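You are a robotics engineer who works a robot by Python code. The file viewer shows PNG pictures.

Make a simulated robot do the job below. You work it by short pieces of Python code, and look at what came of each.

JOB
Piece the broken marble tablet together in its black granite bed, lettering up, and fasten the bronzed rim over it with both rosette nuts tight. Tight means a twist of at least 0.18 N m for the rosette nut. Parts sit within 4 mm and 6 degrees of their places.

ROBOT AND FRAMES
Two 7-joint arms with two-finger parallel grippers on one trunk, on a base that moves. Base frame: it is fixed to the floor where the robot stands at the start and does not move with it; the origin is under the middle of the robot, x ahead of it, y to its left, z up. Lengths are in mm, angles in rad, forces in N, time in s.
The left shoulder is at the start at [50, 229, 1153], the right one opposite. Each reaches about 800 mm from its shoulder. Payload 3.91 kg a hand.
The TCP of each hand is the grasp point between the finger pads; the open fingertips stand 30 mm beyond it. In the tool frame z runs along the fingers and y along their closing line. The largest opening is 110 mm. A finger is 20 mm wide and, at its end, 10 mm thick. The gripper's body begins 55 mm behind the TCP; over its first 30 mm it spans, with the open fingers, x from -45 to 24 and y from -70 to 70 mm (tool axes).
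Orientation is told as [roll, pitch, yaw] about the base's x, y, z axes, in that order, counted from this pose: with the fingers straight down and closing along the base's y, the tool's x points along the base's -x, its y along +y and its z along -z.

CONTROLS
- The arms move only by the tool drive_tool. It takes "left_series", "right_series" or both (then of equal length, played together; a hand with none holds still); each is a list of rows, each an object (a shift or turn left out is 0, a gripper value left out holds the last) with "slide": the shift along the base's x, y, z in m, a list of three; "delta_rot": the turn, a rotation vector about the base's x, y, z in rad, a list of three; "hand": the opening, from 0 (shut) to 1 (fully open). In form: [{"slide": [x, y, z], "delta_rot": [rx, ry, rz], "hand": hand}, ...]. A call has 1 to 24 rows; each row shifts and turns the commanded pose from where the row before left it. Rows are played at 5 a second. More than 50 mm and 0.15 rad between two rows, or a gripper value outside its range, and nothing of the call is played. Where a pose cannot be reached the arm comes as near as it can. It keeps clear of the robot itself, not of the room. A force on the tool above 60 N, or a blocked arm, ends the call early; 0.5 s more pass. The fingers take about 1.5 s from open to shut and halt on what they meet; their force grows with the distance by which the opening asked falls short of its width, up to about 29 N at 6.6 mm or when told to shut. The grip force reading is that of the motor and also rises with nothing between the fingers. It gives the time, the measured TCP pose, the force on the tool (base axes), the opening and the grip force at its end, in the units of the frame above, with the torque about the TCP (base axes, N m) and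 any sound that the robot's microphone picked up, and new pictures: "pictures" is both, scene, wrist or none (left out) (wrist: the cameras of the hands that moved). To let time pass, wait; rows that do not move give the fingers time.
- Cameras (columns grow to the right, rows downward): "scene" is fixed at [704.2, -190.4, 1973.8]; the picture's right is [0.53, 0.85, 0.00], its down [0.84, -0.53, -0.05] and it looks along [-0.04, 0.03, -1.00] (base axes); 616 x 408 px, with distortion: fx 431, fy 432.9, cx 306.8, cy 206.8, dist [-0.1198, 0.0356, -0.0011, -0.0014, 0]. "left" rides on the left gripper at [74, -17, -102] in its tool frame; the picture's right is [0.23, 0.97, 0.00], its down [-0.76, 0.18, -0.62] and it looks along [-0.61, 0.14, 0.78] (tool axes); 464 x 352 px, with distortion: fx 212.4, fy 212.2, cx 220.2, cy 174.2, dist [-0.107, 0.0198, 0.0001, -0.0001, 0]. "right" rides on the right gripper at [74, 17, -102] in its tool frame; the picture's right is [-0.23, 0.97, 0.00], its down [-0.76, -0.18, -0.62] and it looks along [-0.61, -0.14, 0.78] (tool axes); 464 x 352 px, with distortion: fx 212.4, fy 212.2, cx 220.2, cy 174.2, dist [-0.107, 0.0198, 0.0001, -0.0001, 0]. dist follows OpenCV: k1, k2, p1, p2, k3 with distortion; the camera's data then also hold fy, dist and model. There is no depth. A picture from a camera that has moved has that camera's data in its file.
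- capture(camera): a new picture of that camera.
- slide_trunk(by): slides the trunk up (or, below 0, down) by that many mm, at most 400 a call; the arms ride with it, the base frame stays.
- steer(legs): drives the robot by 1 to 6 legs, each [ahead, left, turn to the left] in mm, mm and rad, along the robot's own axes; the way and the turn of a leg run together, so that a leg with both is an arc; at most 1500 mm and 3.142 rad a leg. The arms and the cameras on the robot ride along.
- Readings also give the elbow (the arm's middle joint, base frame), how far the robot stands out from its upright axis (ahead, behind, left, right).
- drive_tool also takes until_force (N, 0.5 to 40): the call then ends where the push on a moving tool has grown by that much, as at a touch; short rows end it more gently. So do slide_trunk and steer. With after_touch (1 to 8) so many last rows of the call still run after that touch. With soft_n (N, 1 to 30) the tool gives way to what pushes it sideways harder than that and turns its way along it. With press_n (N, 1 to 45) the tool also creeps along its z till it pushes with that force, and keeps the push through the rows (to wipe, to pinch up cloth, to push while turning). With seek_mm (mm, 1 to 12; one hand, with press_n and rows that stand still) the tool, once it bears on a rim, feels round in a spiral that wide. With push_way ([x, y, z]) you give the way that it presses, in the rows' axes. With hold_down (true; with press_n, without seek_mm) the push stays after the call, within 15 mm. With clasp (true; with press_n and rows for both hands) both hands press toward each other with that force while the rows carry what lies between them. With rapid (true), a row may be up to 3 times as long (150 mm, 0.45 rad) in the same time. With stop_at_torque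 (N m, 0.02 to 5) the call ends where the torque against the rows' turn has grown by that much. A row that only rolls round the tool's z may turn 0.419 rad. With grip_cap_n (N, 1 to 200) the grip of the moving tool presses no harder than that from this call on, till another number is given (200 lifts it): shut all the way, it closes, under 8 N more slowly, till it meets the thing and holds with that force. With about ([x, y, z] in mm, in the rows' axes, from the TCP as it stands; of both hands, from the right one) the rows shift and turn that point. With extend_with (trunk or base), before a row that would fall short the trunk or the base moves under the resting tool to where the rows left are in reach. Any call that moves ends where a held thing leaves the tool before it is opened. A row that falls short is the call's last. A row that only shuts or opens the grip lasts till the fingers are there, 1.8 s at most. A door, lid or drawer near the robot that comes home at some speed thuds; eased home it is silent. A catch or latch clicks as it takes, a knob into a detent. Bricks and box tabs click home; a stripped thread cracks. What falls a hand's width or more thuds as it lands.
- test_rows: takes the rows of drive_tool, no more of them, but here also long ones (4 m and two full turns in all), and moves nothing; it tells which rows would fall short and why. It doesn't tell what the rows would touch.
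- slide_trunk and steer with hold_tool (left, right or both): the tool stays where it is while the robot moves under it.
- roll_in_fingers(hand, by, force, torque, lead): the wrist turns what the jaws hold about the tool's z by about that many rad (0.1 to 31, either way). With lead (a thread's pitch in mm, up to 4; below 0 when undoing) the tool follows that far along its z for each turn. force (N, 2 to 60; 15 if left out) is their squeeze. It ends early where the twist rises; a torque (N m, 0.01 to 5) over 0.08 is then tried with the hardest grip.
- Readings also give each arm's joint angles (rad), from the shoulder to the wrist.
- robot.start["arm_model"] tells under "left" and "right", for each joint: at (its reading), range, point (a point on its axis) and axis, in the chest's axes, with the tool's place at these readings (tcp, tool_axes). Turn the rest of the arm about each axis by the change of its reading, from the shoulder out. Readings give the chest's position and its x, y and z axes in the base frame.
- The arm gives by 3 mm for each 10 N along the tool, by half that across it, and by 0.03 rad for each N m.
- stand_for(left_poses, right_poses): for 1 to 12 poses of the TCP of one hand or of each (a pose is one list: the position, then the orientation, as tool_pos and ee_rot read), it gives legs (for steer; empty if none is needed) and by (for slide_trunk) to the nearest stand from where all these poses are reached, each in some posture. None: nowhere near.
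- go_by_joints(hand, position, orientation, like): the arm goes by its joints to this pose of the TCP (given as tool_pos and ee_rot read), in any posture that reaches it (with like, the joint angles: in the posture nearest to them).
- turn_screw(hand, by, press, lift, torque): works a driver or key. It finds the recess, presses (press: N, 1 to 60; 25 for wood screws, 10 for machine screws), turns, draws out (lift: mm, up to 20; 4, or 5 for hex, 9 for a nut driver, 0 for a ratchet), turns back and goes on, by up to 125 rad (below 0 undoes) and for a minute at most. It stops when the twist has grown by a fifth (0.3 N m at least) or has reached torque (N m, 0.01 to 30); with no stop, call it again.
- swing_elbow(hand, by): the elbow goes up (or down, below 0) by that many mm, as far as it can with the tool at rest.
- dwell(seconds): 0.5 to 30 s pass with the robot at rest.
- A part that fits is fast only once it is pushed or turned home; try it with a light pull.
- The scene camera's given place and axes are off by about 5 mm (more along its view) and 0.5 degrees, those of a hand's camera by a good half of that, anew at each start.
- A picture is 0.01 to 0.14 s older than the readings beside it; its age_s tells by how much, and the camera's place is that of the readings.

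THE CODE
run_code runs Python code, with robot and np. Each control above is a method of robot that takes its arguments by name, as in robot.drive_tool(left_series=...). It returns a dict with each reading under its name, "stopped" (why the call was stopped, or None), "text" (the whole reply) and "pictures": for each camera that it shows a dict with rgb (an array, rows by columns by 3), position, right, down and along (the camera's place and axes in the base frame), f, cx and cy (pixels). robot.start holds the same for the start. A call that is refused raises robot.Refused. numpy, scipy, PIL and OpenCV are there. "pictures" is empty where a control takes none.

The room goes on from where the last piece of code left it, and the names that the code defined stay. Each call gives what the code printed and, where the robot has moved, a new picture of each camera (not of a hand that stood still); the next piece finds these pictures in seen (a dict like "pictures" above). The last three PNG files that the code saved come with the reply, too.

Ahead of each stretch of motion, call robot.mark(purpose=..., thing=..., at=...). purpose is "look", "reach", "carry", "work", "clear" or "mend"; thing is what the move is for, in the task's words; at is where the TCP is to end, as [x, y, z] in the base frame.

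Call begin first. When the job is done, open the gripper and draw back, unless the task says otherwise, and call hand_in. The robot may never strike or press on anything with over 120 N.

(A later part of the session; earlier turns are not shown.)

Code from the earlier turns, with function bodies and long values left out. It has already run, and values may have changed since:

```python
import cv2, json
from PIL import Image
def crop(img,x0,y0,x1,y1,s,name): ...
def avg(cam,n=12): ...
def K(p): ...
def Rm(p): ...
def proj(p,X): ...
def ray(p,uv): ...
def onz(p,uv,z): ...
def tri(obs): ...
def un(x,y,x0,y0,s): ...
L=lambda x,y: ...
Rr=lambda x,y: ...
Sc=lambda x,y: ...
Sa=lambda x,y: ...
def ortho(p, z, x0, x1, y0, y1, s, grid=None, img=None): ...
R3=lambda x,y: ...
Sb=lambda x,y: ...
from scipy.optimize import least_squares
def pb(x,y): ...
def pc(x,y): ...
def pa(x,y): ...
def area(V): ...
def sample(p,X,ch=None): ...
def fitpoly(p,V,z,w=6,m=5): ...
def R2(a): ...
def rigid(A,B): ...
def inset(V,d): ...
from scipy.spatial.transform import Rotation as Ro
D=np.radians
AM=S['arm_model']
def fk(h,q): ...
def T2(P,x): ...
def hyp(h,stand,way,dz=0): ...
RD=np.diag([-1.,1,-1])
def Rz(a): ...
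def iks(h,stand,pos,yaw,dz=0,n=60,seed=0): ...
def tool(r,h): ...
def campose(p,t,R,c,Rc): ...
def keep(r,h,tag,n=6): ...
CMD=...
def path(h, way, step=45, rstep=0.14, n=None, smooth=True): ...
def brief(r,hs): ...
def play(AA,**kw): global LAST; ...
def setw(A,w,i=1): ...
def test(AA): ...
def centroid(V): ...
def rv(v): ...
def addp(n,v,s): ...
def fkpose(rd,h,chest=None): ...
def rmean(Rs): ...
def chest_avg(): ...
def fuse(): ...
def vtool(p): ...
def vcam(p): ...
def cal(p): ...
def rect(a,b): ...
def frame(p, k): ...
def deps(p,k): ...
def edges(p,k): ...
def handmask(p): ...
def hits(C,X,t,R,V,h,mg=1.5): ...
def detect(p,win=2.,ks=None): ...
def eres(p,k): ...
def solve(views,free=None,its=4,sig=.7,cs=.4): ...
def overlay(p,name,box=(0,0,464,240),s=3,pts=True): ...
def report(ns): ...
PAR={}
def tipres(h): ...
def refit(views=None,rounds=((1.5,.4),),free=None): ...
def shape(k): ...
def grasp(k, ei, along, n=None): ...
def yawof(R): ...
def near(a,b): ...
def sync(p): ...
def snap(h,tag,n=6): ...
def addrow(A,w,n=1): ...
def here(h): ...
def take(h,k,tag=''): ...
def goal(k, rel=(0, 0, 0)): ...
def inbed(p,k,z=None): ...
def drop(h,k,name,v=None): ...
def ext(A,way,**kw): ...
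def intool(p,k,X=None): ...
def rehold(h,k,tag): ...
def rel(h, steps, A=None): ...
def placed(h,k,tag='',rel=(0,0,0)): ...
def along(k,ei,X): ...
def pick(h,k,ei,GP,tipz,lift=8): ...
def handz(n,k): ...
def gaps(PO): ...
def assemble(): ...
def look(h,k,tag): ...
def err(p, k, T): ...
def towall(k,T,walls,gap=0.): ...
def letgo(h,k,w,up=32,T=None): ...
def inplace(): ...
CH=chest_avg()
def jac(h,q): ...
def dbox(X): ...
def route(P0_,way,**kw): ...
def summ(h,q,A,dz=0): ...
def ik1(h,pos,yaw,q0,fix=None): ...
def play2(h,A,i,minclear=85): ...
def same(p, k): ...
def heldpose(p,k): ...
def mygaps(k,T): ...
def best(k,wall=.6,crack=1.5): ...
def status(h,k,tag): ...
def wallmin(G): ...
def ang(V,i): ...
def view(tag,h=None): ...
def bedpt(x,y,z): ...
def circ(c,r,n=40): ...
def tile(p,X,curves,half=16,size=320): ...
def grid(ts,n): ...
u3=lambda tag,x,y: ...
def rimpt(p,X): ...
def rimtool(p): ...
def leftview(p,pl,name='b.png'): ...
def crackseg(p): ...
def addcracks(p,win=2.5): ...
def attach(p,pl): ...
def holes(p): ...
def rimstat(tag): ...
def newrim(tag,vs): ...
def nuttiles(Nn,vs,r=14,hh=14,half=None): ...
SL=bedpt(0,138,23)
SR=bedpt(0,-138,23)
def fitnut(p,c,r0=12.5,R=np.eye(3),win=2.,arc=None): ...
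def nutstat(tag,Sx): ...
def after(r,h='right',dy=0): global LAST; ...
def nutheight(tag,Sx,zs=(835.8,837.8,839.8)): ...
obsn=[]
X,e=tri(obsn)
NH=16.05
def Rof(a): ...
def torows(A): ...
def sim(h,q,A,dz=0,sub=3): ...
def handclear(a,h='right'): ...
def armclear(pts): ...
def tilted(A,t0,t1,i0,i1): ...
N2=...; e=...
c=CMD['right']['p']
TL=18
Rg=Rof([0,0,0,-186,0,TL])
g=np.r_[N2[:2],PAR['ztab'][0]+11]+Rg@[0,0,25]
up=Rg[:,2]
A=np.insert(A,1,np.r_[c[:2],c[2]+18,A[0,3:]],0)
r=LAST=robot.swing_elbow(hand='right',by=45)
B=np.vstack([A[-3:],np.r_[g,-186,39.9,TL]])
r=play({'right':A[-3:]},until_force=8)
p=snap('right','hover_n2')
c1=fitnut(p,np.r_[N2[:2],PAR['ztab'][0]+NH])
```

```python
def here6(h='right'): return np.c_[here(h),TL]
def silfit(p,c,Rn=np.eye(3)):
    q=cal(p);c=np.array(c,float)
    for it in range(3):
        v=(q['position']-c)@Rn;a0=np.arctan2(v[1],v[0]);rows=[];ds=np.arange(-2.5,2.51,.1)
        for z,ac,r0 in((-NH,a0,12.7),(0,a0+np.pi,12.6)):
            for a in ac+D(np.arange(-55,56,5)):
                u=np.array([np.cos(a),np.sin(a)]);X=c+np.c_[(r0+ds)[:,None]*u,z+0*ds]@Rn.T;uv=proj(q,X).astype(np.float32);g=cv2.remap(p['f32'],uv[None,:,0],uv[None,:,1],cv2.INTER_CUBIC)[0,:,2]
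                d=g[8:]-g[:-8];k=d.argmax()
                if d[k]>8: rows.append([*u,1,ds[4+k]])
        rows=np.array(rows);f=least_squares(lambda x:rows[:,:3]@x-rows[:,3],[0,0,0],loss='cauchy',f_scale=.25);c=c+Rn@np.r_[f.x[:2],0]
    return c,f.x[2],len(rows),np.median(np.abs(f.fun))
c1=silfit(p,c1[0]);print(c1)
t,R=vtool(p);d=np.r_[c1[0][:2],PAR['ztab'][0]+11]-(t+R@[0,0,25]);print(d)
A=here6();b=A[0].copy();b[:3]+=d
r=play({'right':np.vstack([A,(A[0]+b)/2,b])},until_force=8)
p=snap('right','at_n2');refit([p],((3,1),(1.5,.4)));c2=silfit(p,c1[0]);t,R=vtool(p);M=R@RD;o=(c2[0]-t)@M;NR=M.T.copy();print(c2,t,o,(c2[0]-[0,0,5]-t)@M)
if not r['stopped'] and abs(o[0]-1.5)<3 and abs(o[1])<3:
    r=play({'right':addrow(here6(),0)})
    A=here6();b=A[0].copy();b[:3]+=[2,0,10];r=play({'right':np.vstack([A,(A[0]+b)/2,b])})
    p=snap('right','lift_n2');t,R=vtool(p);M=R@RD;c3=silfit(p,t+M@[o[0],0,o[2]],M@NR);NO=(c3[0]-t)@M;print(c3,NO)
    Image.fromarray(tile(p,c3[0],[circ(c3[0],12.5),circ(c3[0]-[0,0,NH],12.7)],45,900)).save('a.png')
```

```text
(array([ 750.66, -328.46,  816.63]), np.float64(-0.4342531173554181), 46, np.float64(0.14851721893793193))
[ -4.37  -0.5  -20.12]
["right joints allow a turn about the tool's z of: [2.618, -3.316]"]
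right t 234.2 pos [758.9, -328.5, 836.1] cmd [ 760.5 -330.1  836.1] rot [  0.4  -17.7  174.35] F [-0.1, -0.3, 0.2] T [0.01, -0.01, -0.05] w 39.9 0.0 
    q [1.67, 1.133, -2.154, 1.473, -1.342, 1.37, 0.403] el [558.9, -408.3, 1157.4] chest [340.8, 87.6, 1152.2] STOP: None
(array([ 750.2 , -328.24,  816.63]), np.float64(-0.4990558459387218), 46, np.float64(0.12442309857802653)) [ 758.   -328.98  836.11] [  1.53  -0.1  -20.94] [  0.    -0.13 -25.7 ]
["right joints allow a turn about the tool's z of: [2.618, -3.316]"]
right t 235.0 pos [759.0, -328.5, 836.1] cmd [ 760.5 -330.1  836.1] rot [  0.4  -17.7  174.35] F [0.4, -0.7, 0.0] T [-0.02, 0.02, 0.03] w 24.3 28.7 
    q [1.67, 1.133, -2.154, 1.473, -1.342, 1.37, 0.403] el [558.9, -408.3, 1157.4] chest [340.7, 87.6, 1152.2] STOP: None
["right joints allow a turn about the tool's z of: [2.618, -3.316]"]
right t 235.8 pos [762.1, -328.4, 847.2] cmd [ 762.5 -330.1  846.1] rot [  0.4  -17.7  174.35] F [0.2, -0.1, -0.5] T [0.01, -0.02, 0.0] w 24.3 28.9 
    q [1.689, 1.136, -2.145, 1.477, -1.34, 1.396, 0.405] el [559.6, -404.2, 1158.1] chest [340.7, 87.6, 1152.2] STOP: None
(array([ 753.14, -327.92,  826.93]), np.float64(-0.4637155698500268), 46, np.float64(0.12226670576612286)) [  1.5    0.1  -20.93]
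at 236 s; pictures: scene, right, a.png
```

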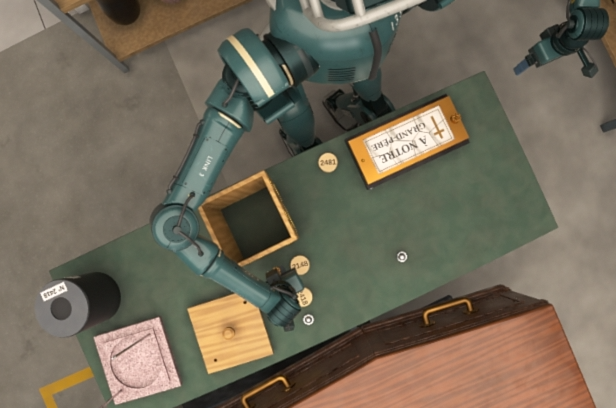

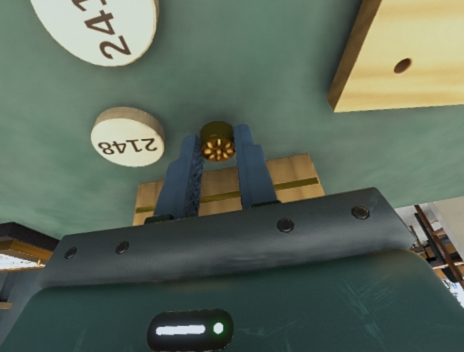

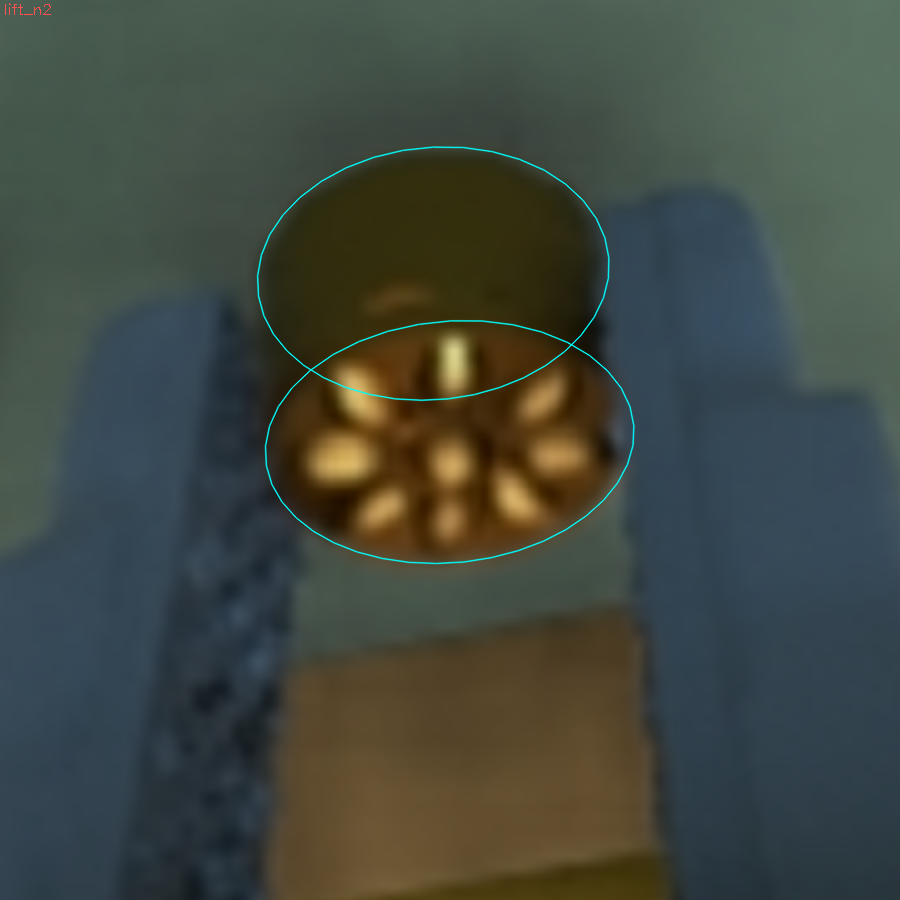

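```python
import inspect
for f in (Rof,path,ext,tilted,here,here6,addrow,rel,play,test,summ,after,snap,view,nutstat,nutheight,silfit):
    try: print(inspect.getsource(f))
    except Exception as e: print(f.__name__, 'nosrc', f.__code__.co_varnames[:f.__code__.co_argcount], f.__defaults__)
print(CMD, TL, SR, SL, NO, NR, NH)
```

```text
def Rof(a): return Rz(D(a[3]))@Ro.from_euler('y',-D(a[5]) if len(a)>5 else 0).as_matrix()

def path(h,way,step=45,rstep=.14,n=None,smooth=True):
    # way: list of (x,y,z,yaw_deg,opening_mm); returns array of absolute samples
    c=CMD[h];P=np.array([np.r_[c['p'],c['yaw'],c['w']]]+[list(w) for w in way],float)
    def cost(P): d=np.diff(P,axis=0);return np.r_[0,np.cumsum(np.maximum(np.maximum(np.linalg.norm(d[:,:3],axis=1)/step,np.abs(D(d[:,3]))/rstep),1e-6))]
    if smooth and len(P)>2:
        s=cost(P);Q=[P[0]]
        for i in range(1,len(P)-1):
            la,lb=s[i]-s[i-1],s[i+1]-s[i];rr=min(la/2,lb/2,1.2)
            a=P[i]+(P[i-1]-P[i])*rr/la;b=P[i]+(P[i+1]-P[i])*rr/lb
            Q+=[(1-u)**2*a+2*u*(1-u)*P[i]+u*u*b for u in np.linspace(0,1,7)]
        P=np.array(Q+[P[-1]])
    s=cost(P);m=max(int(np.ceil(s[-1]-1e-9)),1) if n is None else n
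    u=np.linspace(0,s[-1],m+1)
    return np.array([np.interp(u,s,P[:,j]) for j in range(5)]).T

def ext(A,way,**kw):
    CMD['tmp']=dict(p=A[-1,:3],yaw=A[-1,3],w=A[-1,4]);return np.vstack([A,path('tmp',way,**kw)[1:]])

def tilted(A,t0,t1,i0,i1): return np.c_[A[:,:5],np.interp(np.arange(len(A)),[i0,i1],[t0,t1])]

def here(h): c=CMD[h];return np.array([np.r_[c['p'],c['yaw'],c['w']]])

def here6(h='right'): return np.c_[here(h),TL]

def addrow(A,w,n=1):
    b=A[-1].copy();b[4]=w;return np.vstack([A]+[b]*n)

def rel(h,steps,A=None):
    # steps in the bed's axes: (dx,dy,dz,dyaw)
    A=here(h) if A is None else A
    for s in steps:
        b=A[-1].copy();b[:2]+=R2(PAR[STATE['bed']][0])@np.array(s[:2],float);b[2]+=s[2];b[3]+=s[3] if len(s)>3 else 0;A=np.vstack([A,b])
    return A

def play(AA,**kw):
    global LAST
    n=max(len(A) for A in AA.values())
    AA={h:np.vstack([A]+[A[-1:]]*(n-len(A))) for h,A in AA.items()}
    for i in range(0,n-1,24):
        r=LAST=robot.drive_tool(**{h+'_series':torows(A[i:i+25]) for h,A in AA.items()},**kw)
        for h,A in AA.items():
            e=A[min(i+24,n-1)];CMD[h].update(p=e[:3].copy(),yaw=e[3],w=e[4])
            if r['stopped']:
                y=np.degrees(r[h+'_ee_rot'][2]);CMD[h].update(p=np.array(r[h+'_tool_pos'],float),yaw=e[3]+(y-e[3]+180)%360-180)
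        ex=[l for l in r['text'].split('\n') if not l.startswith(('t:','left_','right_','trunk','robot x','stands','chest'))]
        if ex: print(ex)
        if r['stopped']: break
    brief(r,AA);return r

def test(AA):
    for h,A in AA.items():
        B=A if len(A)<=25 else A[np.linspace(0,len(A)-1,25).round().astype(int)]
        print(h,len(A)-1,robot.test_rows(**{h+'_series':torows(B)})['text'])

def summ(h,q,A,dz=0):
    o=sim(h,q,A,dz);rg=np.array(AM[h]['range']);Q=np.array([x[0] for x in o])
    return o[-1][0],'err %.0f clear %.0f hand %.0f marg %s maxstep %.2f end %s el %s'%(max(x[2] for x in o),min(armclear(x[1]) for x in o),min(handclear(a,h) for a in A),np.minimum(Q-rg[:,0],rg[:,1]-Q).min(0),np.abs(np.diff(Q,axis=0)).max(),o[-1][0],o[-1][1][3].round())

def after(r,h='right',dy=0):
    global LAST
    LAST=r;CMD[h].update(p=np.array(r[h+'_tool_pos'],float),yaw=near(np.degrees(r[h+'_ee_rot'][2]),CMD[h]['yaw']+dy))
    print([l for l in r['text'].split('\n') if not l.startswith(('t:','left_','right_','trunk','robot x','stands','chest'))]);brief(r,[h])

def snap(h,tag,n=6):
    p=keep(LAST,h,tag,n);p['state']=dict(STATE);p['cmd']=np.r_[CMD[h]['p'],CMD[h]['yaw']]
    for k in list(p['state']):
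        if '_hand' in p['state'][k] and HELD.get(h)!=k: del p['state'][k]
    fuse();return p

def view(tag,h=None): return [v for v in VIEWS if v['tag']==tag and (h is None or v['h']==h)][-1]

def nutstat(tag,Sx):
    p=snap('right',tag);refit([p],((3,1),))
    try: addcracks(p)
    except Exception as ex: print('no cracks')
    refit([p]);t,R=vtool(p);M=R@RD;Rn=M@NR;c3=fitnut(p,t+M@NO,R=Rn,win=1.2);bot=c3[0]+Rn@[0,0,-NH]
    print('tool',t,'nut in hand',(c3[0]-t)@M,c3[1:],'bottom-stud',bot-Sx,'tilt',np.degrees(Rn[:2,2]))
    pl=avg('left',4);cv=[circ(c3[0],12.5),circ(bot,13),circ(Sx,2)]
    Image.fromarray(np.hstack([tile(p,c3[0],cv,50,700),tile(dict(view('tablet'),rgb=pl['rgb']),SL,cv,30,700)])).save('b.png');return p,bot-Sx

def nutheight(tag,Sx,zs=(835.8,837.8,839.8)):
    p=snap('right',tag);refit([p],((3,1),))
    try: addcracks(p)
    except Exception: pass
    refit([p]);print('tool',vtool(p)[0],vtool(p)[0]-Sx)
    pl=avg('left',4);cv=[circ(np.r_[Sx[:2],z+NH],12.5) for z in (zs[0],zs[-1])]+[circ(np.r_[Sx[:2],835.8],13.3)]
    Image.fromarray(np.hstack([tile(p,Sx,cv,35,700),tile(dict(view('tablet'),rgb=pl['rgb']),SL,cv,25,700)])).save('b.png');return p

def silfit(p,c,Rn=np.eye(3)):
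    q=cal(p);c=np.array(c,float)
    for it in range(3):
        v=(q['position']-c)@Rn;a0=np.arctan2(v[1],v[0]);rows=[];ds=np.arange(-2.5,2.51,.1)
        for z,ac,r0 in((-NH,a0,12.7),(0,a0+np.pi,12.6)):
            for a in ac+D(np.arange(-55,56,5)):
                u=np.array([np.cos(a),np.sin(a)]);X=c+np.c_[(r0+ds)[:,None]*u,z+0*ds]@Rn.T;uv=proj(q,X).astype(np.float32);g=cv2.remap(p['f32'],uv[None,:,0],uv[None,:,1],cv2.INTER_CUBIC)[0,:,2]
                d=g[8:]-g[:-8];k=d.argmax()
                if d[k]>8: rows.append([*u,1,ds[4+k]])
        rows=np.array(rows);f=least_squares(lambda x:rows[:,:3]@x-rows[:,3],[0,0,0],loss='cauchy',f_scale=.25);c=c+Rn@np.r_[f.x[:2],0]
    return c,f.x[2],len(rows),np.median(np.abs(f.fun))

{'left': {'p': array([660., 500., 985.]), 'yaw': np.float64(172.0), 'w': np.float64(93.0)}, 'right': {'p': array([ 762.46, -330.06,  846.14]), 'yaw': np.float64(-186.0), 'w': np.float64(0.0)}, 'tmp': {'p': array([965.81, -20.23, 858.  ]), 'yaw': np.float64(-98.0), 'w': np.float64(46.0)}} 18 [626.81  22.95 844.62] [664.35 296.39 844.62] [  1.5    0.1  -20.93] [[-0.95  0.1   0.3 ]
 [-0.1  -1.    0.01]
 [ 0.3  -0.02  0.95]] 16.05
at 236 s; pictures: none, as the robot has not moved
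```

```python
p=view('lift_n2');t,R=vtool(p);M=R@RD;Rn=M@NR
off=M@NO+Rn@[0,0,-NH];print('t',t,'off',off,'nut tilt',np.degrees(Rn[:2,2]),'cmd',CMD['right']['p'],LAST['right_tool_pos'],LAST['right_ee_rot'])
SR=bedpt(0,-138,23);print(SR)
goal=SR+[0,0,9]-off;print(goal)
q=np.array(LAST['right_joints']) if 'right_joints' in LAST else None
print([k for k in LAST if k.startswith('right')])
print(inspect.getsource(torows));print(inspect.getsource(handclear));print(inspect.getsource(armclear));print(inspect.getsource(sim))
Image.fromarray(robot.capture('scene')['pictures']['scene']['rgb']).resize((1232,816),Image.LANCZOS).save('a.png')
Image.fromarray(robot.capture('right')['pictures']['right']['rgb']).resize((928,704),Image.LANCZOS).save('b.png')
```

```text
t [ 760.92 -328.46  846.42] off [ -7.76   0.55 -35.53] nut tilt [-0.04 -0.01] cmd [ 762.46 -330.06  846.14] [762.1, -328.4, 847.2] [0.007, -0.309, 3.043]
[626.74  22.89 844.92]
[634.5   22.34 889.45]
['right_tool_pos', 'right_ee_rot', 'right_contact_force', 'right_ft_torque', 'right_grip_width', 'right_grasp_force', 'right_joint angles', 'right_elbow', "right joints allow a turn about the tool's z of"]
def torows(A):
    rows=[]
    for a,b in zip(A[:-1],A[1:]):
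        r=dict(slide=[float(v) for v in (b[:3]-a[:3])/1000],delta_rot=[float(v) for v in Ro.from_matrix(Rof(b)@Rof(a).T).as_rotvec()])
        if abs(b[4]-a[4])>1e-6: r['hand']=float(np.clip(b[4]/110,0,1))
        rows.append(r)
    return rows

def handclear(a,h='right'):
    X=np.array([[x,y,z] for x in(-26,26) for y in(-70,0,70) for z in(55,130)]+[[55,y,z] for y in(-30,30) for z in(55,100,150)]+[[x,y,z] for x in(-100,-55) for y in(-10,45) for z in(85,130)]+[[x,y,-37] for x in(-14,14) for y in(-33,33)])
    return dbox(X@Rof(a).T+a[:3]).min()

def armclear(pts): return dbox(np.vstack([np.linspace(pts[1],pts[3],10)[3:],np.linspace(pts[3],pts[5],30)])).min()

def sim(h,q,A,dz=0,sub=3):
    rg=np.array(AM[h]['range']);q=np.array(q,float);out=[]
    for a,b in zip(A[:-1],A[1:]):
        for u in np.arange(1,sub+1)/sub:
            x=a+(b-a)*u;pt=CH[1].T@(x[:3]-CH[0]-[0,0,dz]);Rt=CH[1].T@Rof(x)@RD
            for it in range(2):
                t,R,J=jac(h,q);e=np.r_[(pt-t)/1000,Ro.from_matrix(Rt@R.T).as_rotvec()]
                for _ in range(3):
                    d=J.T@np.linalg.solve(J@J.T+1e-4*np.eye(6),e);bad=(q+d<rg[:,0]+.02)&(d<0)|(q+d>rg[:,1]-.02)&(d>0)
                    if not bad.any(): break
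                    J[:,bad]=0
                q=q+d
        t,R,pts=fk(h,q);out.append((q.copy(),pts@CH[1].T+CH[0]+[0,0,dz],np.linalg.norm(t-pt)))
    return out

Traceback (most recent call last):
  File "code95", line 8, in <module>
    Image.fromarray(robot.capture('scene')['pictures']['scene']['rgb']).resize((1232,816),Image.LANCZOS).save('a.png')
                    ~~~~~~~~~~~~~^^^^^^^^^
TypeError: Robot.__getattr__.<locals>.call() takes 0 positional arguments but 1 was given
at 236 s; pictures: none, as the robot has not moved
```

```python
q=np.array(LAST['right_joint angles'])
for yw in (-186,-175,-165):
  for way in ([(775,-322,885,-186,0),(790,-270,918,-186,0),(775,-110,930,(-186+yw)/2,0),(650,10,915,yw,0),(635,22,891,yw,0)],):
    A=tilted(path('right',way,step=32),18,18,0,1)
    print(yw,len(A),summ('right',q,A)[1]);test({'right':A})
    o=sim('right',q,A);print([round(armclear(x[1])) for x in o]);print([round(handclear(a)) for a in A])
Image.fromarray(robot.capture(camera='scene')['pictures']['scene']['rgb']).resize((1232,816),Image.LANCZOS).save('a.png')
Image.fromarray(robot.capture(camera='right')['pictures']['right']['rgb']).resize((928,704),Image.LANCZOS).save('b.png')
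```

```text
-186 16 err 0 clear 99 hand 30 marg [1.16 0.91 0.44 0.42 1.55 0.48 1.43] maxstep 0.10 end [ 1.73  0.51 -2.02  2.09 -1.29  1.15  1.58] el [ 684. -261. 1188.]
right 15 every row is in reach
[99, 116, 129, 136, 139, 141, 143, 146, 148, 149, 151, 155, 159, 163, 154]
[30, 39, 45, 49, 47, 41, 39, 56, 61, 70, 84, 102, 121, 139, 157, 169]
-175 16 err 0 clear 99 hand 30 marg [1.16 0.87 0.44 0.44 1.55 0.47 1.59] maxstep 0.09 end [ 1.72  0.47 -2.01  2.07 -1.29  1.21  1.41] el [ 688. -251. 1187.]
right 15 every row is in reach
[99, 116, 129, 136, 139, 141, 144, 147, 149, 151, 153, 158, 162, 166, 158]
[30, 39, 45, 49, 47, 42, 40, 55, 66, 74, 85, 102, 120, 139, 157, 169]
-165 16 err 0 clear 99 hand 30 marg [1.16 0.84 0.44 0.46 1.55 0.47 1.73] maxstep 0.08 end [ 1.72  0.44 -2.    2.06 -1.3   1.26  1.27] el [ 692. -241. 1186.]
right 15 every row is in reach
[99, 116, 129, 136, 139, 141, 144, 148, 151, 153, 156, 160, 165, 169, 161]
[30, 39, 45, 48, 48, 43, 41, 55, 70, 78, 87, 103, 122, 141, 159, 171]
at 236 s; pictures: scene, a.png, b.png
```

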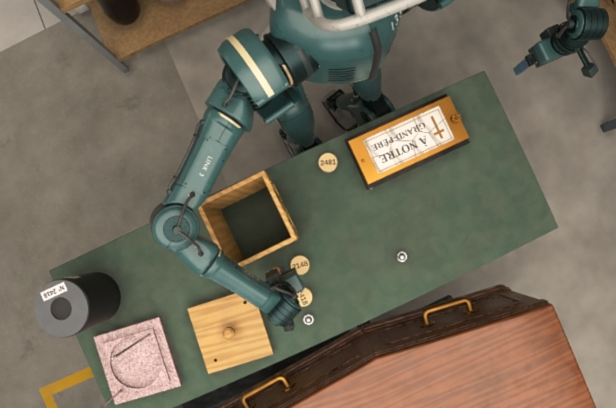

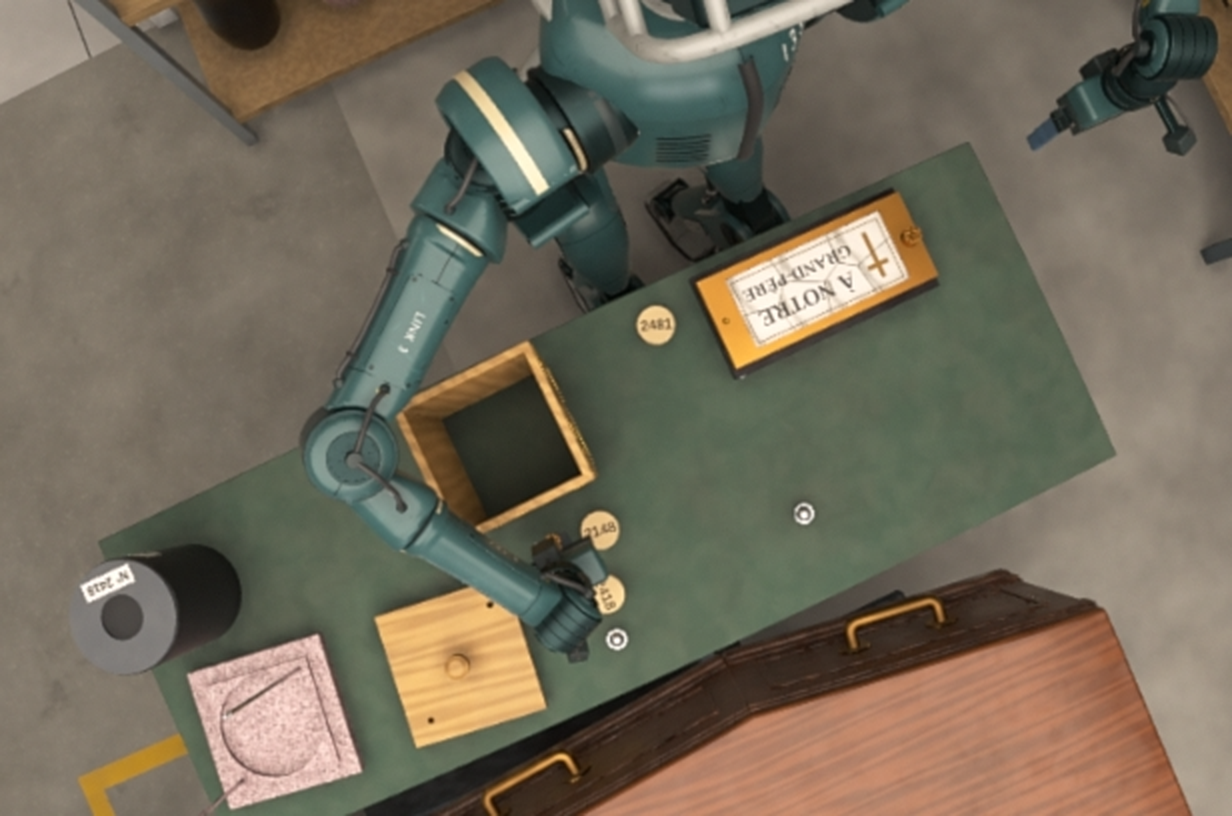

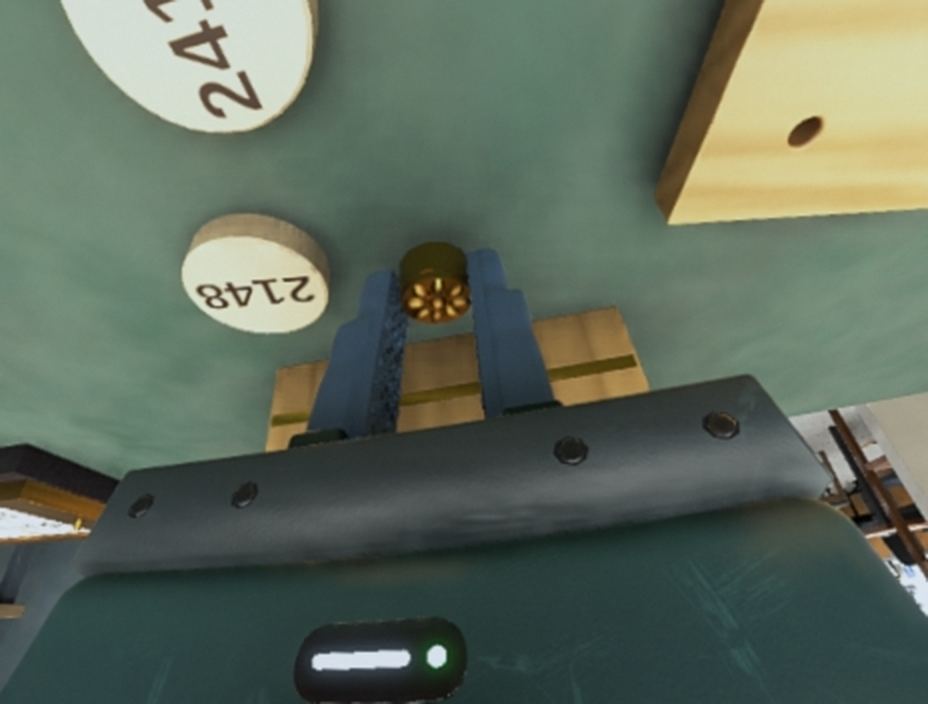

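```python
robot.mark(purpose='carry',thing='second rosette nut',at=[634.5,22.3,875.5])
way=[(775,-322,885,-186,0),(793,-270,918,-186,0),(780,-110,930,-186,0),(650,10,915,-186,0),(635,22,891,-186,0)]
A=tilted(path('right',way,step=32),18,18,0,1)
r=play({'right':A})
p=snap('right','hov_n2');refit([p],((3,1),))
try: addcracks(p)
except Exception as e: print('no cracks',e)
refit([p]);t,R=vtool(p);M=R@RD;Rn=M@NR;top=t+M@NO;bot=top+Rn@[0,0,-NH]
print(t,'bot-stud',bot-SR,np.degrees(Rn[:2,2]))
cv=[circ(top,12.5),circ(bot,13),circ(SR,2)]
Image.fromarray(tile(p,bot,cv,60,900)).save('b.png')
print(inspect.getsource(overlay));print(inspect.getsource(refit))
```

```text
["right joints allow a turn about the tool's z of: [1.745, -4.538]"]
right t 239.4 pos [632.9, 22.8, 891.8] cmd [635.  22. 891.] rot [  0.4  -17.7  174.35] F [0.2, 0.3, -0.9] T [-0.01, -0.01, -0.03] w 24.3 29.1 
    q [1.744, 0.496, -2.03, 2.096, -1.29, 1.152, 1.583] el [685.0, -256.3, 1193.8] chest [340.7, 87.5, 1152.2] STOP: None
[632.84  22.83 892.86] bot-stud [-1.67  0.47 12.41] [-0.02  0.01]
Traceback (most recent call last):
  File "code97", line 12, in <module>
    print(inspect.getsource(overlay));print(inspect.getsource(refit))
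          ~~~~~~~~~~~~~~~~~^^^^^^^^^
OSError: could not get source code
at 239 s; pictures: scene, right, b.png
```

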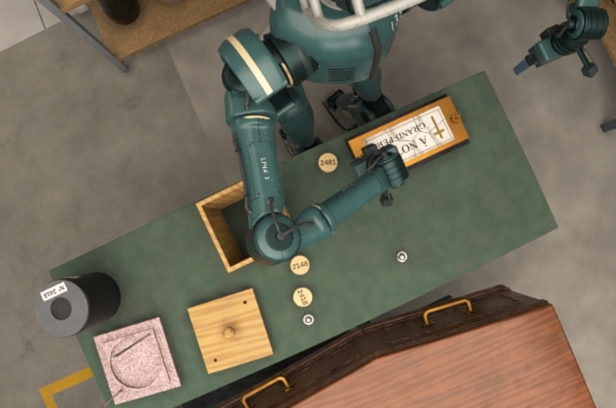

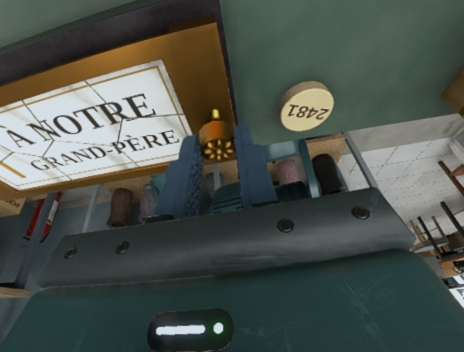

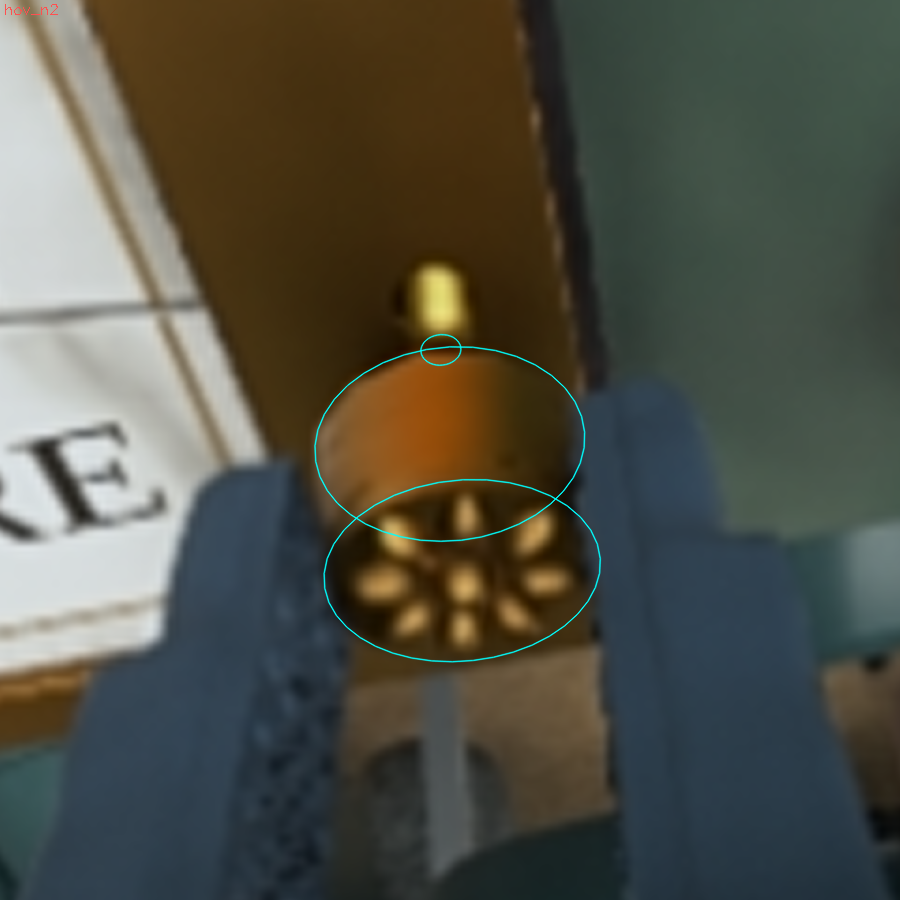

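```python
SR=bedpt(0,-138,23)
cv=[circ(top,12.5),circ(bot,12.7),circ(SR,2),circ(np.r_[SR[:2],836.2],3.0),circ(np.r_[SR[:2],836.2],4.5)]
Image.fromarray(tile(p,SR,cv,25,900)).save('a.png')
print(SR,bot-SR)
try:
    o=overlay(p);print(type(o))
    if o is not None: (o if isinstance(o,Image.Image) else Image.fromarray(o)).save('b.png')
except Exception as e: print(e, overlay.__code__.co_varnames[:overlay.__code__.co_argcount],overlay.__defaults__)
```

```text
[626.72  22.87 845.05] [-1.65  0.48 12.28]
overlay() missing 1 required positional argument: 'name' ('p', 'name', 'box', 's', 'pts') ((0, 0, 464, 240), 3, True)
at 239 s; pictures: a.png
```

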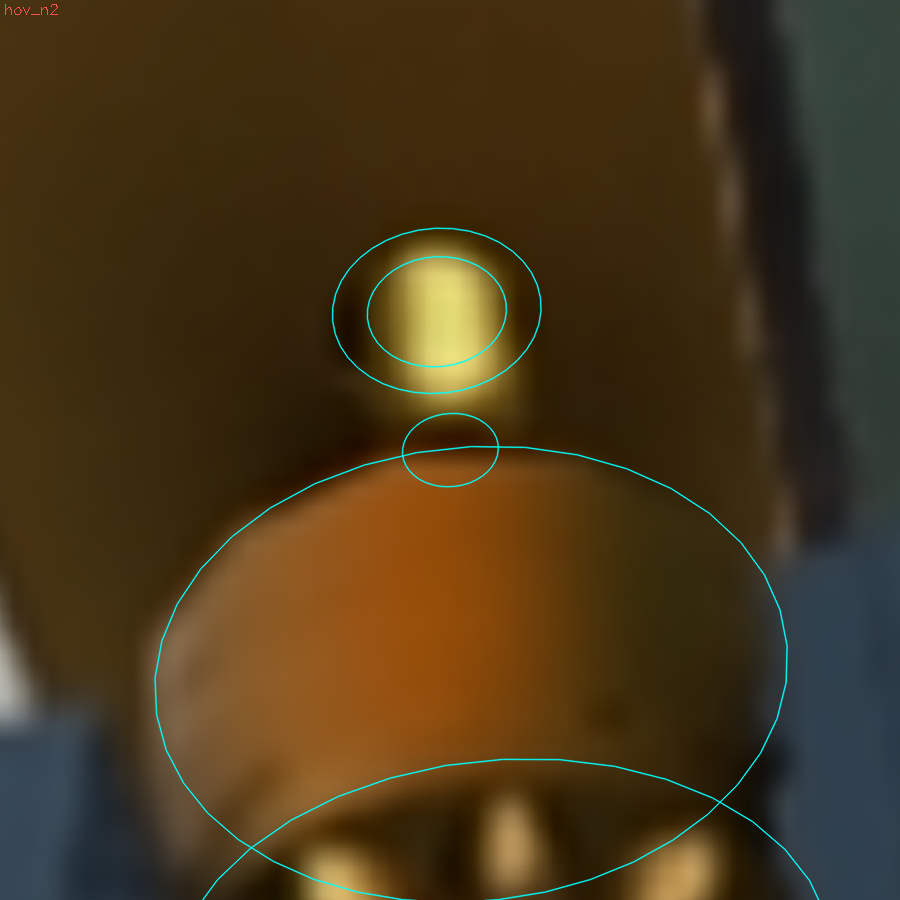

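```python
def st(tag):
    p=snap('right',tag);refit([p],((3,1),))
    try: addcracks(p)
    except Exception as e: print('no cracks',e)
    refit([p]);t,R=vtool(p);M=R@RD;Rn=M@NR;top=t+M@NO;bot=top+Rn@[0,0,-NH];S=bedpt(0,-138,23)
    print(t,'bot-stud',bot-S,np.degrees(Rn[:2,2]))
    Image.fromarray(tile(p,bot,[circ(top,12.5),circ(bot,12.7),circ(S,2),circ(np.r_[S[:2],836.2],3.0)],35,900)).save('b.png');return p,bot-S
def mv(ds):
    A=here6()
    for d in ds:
        b=A[-1].copy();b[:3]+=d;A=np.vstack([A,b])
    return A
r=play({'right':mv([(1.4,-.4,-5),(.4,-.1,-4.5)])})
p,e=st('hov_n2b')
```

```text
["right joints allow a turn about the tool's z of: [1.745, -4.538]"]
right t 240.2 pos [637.3, 21.6, 882.7] cmd [636.8  21.5 881.5] rot [  0.4  -17.7  174.35] F [0.3, 0.4, -1.2] T [0.02, 0.0, 0.02] w 24.3 28.8 
    q [1.723, 0.49, -2.042, 2.077, -1.309, 1.141, 1.574] el [683.2, -254.4, 1182.8] chest [340.7, 87.6, 1152.2] STOP: None
[636.05  22.87 882.71] bot-stud [1.56 0.55 2.07] [-0.03  0.01]
at 240 s; pictures: scene, right, b.png
```

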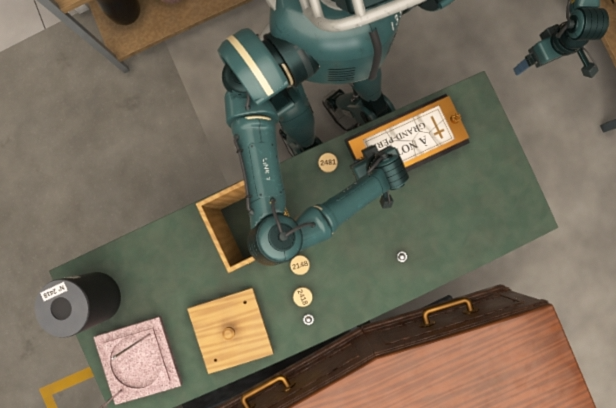

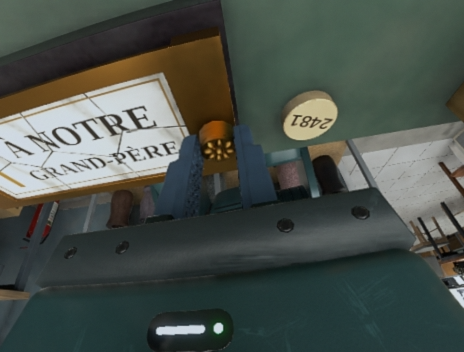

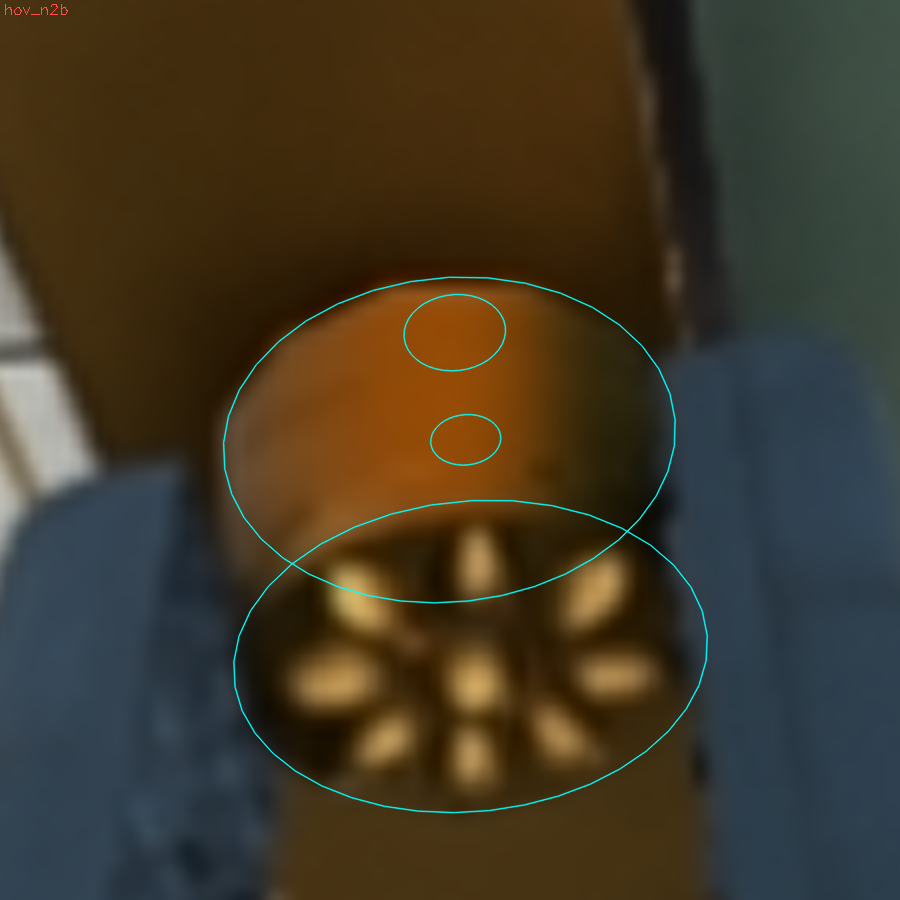

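```python
r=play({'right':mv([(-1.1,-.4,-1.0)])})
p,e=st('hov_n2c')
```

```text
["right joints allow a turn about the tool's z of: [1.745, -4.538]"]
right t 240.7 pos [632.9, 22.3, 881.0] cmd [635.7  21.1 880.5] rot [  0.4  -17.7  174.35] F [-0.1, 0.3, -0.8] T [-0.04, -0.01, 0.01] w 24.3 28.9 
    q [1.721, 0.49, -2.046, 2.08, -1.314, 1.136, 1.578] el [683.2, -254.4, 1182.8] chest [340.7, 87.6, 1152.2] STOP: None
[634.63  22.6  881.21] bot-stud [0.15 0.3  0.47] [-0.03 -0.03]
at 241 s; pictures: scene, b.png
```

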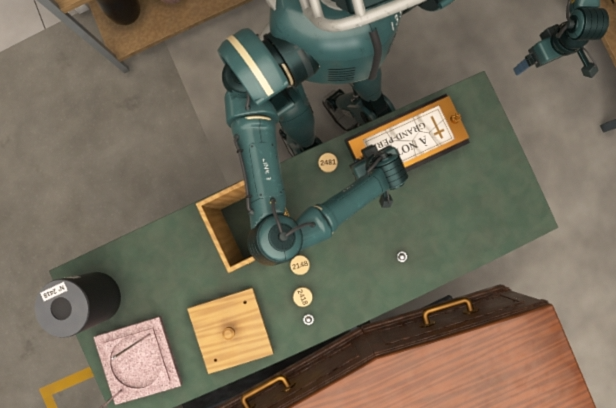

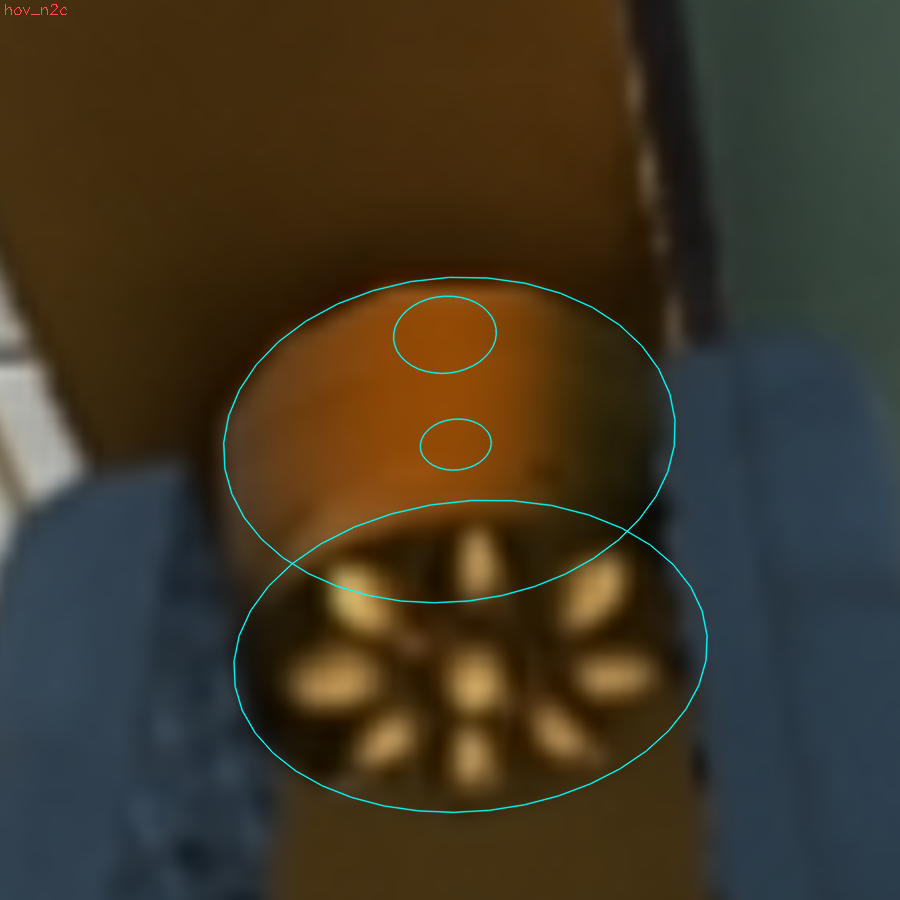

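```python
r=play({'right':mv([(0,0,-.8)]*10)},until_force=3)
p,e=st('on_n2')
```

```text
["right joints allow a turn about the tool's z of: [1.745, -4.538]", "stopped in row 8 (right hand): the force on the tool changed by as much as was asked; the commanded pose now lies on the row's line, as far along as the tool got"]
right t 242.8 pos [636.3, 21.5, 875.4] cmd [636.3  21.5 875.4] rot [  0.4  -17.7  174.35] F [-0.1, -0.7, 0.0] T [0.03, 0.02, 0.0] w 24.5 29.4 
    q [1.709, 0.489, -2.053, 2.073, -1.325, 1.131, 1.574] el [687.0, -255.4, 1180.5] chest [340.7, 87.6, 1152.2] STOP: stopped in row 8 (right hand): the force on the tool changed by as much as was asked; the commanded pose now lies on the row's line, as far along as the tool got
[635.56  21.98 876.01] bot-stud [ 1.06 -0.31 -4.78] [-0.02  0.01]
at 243 s; pictures: scene, right, b.png
```

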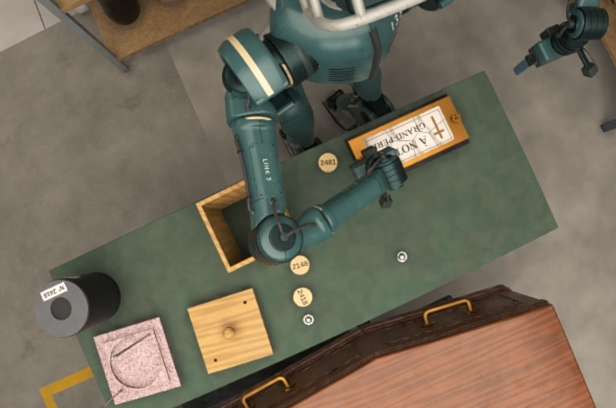

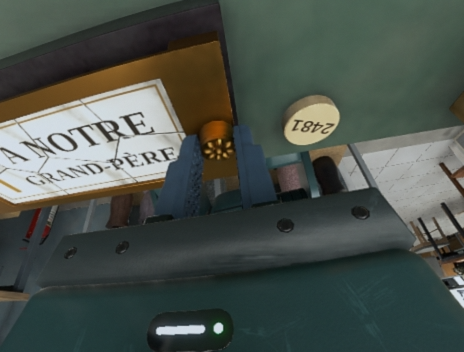

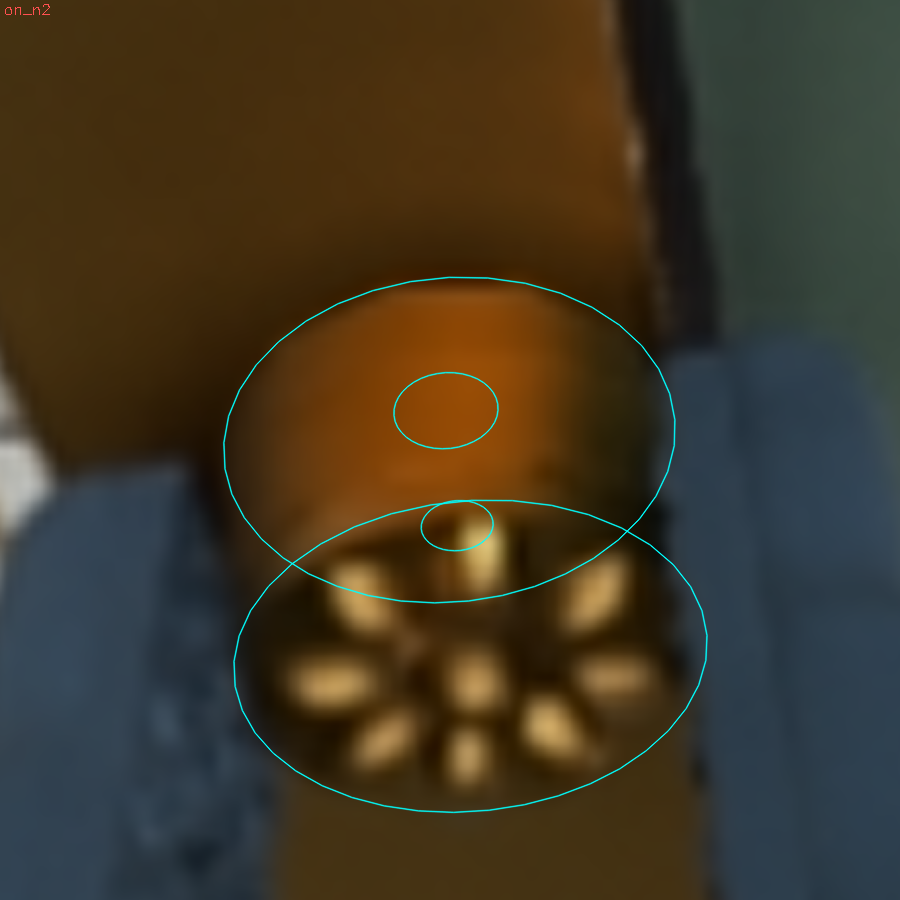

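```python
t,R=vtool(p);M=R@RD
a0=here6()[0];a1=a0.copy();a1[5]=0;a1[3]=-170
M1=Rof(a1)@Rof(a0).T@M;print('axis after',np.degrees(M1[:2,2]))
S=bedpt(0,-138,23);goal=np.r_[S[0]+.3,S[1],874.3]
goal[:2]+=M1[:2,2]*24
d=goal-t;print(d)
robot.mark(purpose='work',thing='second rosette nut',at=[float(S[0]),float(S[1]),871.5])
A=addrow(here6(),38);b=A[-1].copy();e_=b.copy();e_[:3]+=d;e_[5]=0;e_[3]=-170
A=np.vstack([A]+[b+(e_-b)*u for u in (.15,.4,.65,.88,1)])
r=play({'right':A});TL=0
p=nutheight('up_n2',S)
```

```text
axis after [-0.35  0.31]
[-8.68  0.98 -1.71]
["right joints allow a turn about the tool's z of: [1.222, -4.712]"]
right t 244.6 pos [626.0, 22.6, 873.8] cmd [627.6  22.5 873.7] rot [   0.      0.46 -170.28] F [-0.3, 0.3, -0.5] T [0.0, 0.0, -0.03] w 38.1 0.1 
    q [1.787, 0.415, -2.115, 2.285, -1.731, 1.098, 1.73] el [692.5, -234.9, 1205.4] chest [340.7, 87.7, 1152.2] STOP: None
tool [625.89  23.22 874.77] [-0.83  0.38 29.51]
at 245 s; pictures: scene, right, b.png
```

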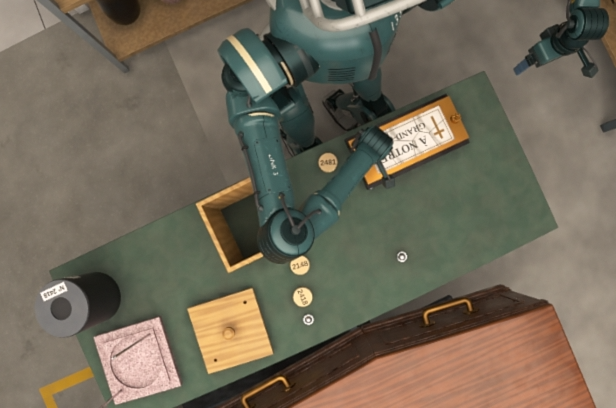

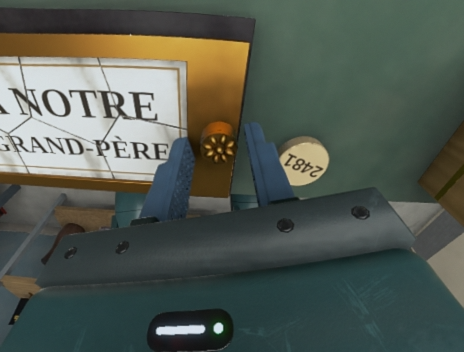

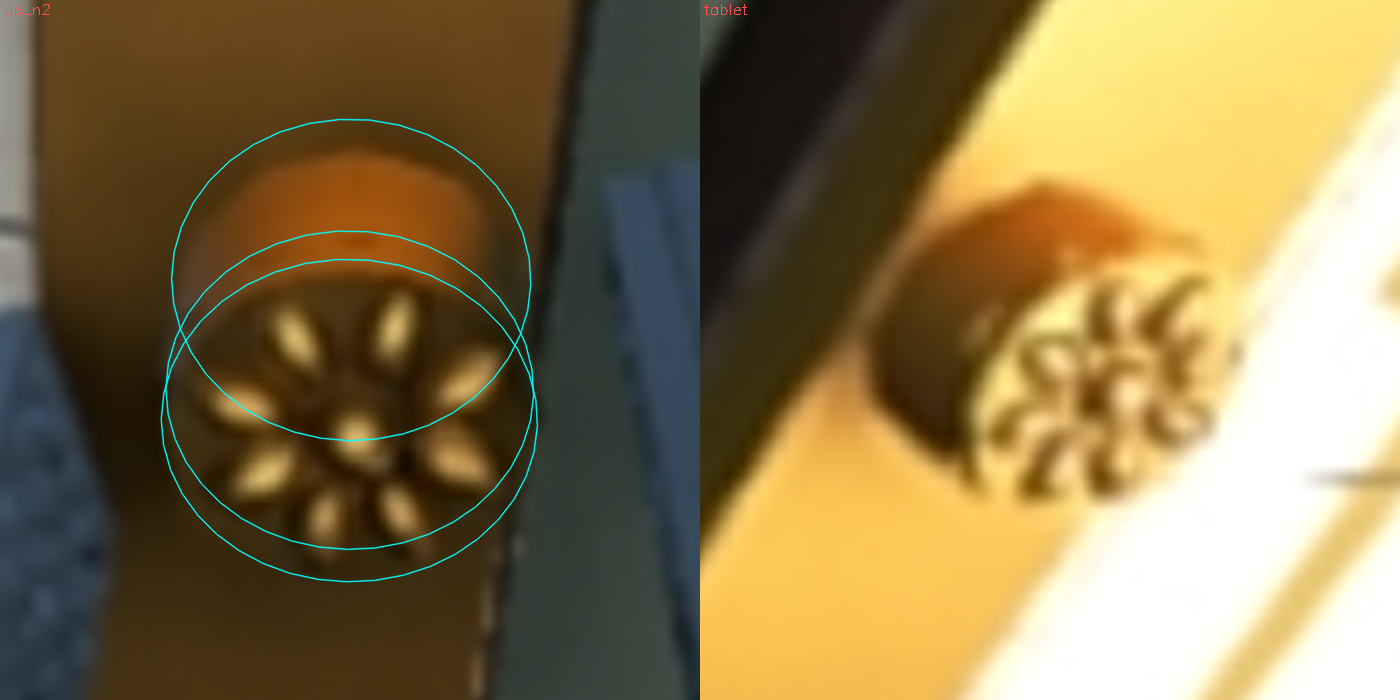

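```python
r=robot.roll_in_fingers(hand='right',by=28,force=15,torque=.27,lead=1.0)
after(r,'right');CMD['right']['w']=r['right_grip_width']
p=nutheight('tight_n2',bedpt(0,-138,23))
```

```text
['the right forearm leant on something, up to 65 N', 'hardest press of base, trunk or arm so far: 64 N', 'stops so far: 1', 'stopped: the arm was blocked (forearm on something outside); the commanded pose is now the measured one', 'fingers rolled: 9.652', 'strokes: 4']
right t 268.3 pos [627.3, 22.4, 874.9] cmd [627.3  22.4 874.9] rot [  0.4    1.72 142.04] F [-7.4, -3.5, 0.8] T [-0.04, 0.15, -0.02] w 23.9 12.9 
    q [1.223, 0.557, -1.588, 2.274, -1.936, 1.632, 2.419] el [663.0, -274.1, 1056.6] chest [337.8, 91.6, 1151.8] STOP: the arm was blocked (forearm on something outside); the commanded pose is now the measured one
tool [626.92  22.67 874.48] [ 0.17 -0.15 29.06]
at 268 s; hardest press of base, trunk or arm so far: 64 N; pictures: scene, right, b.png
```

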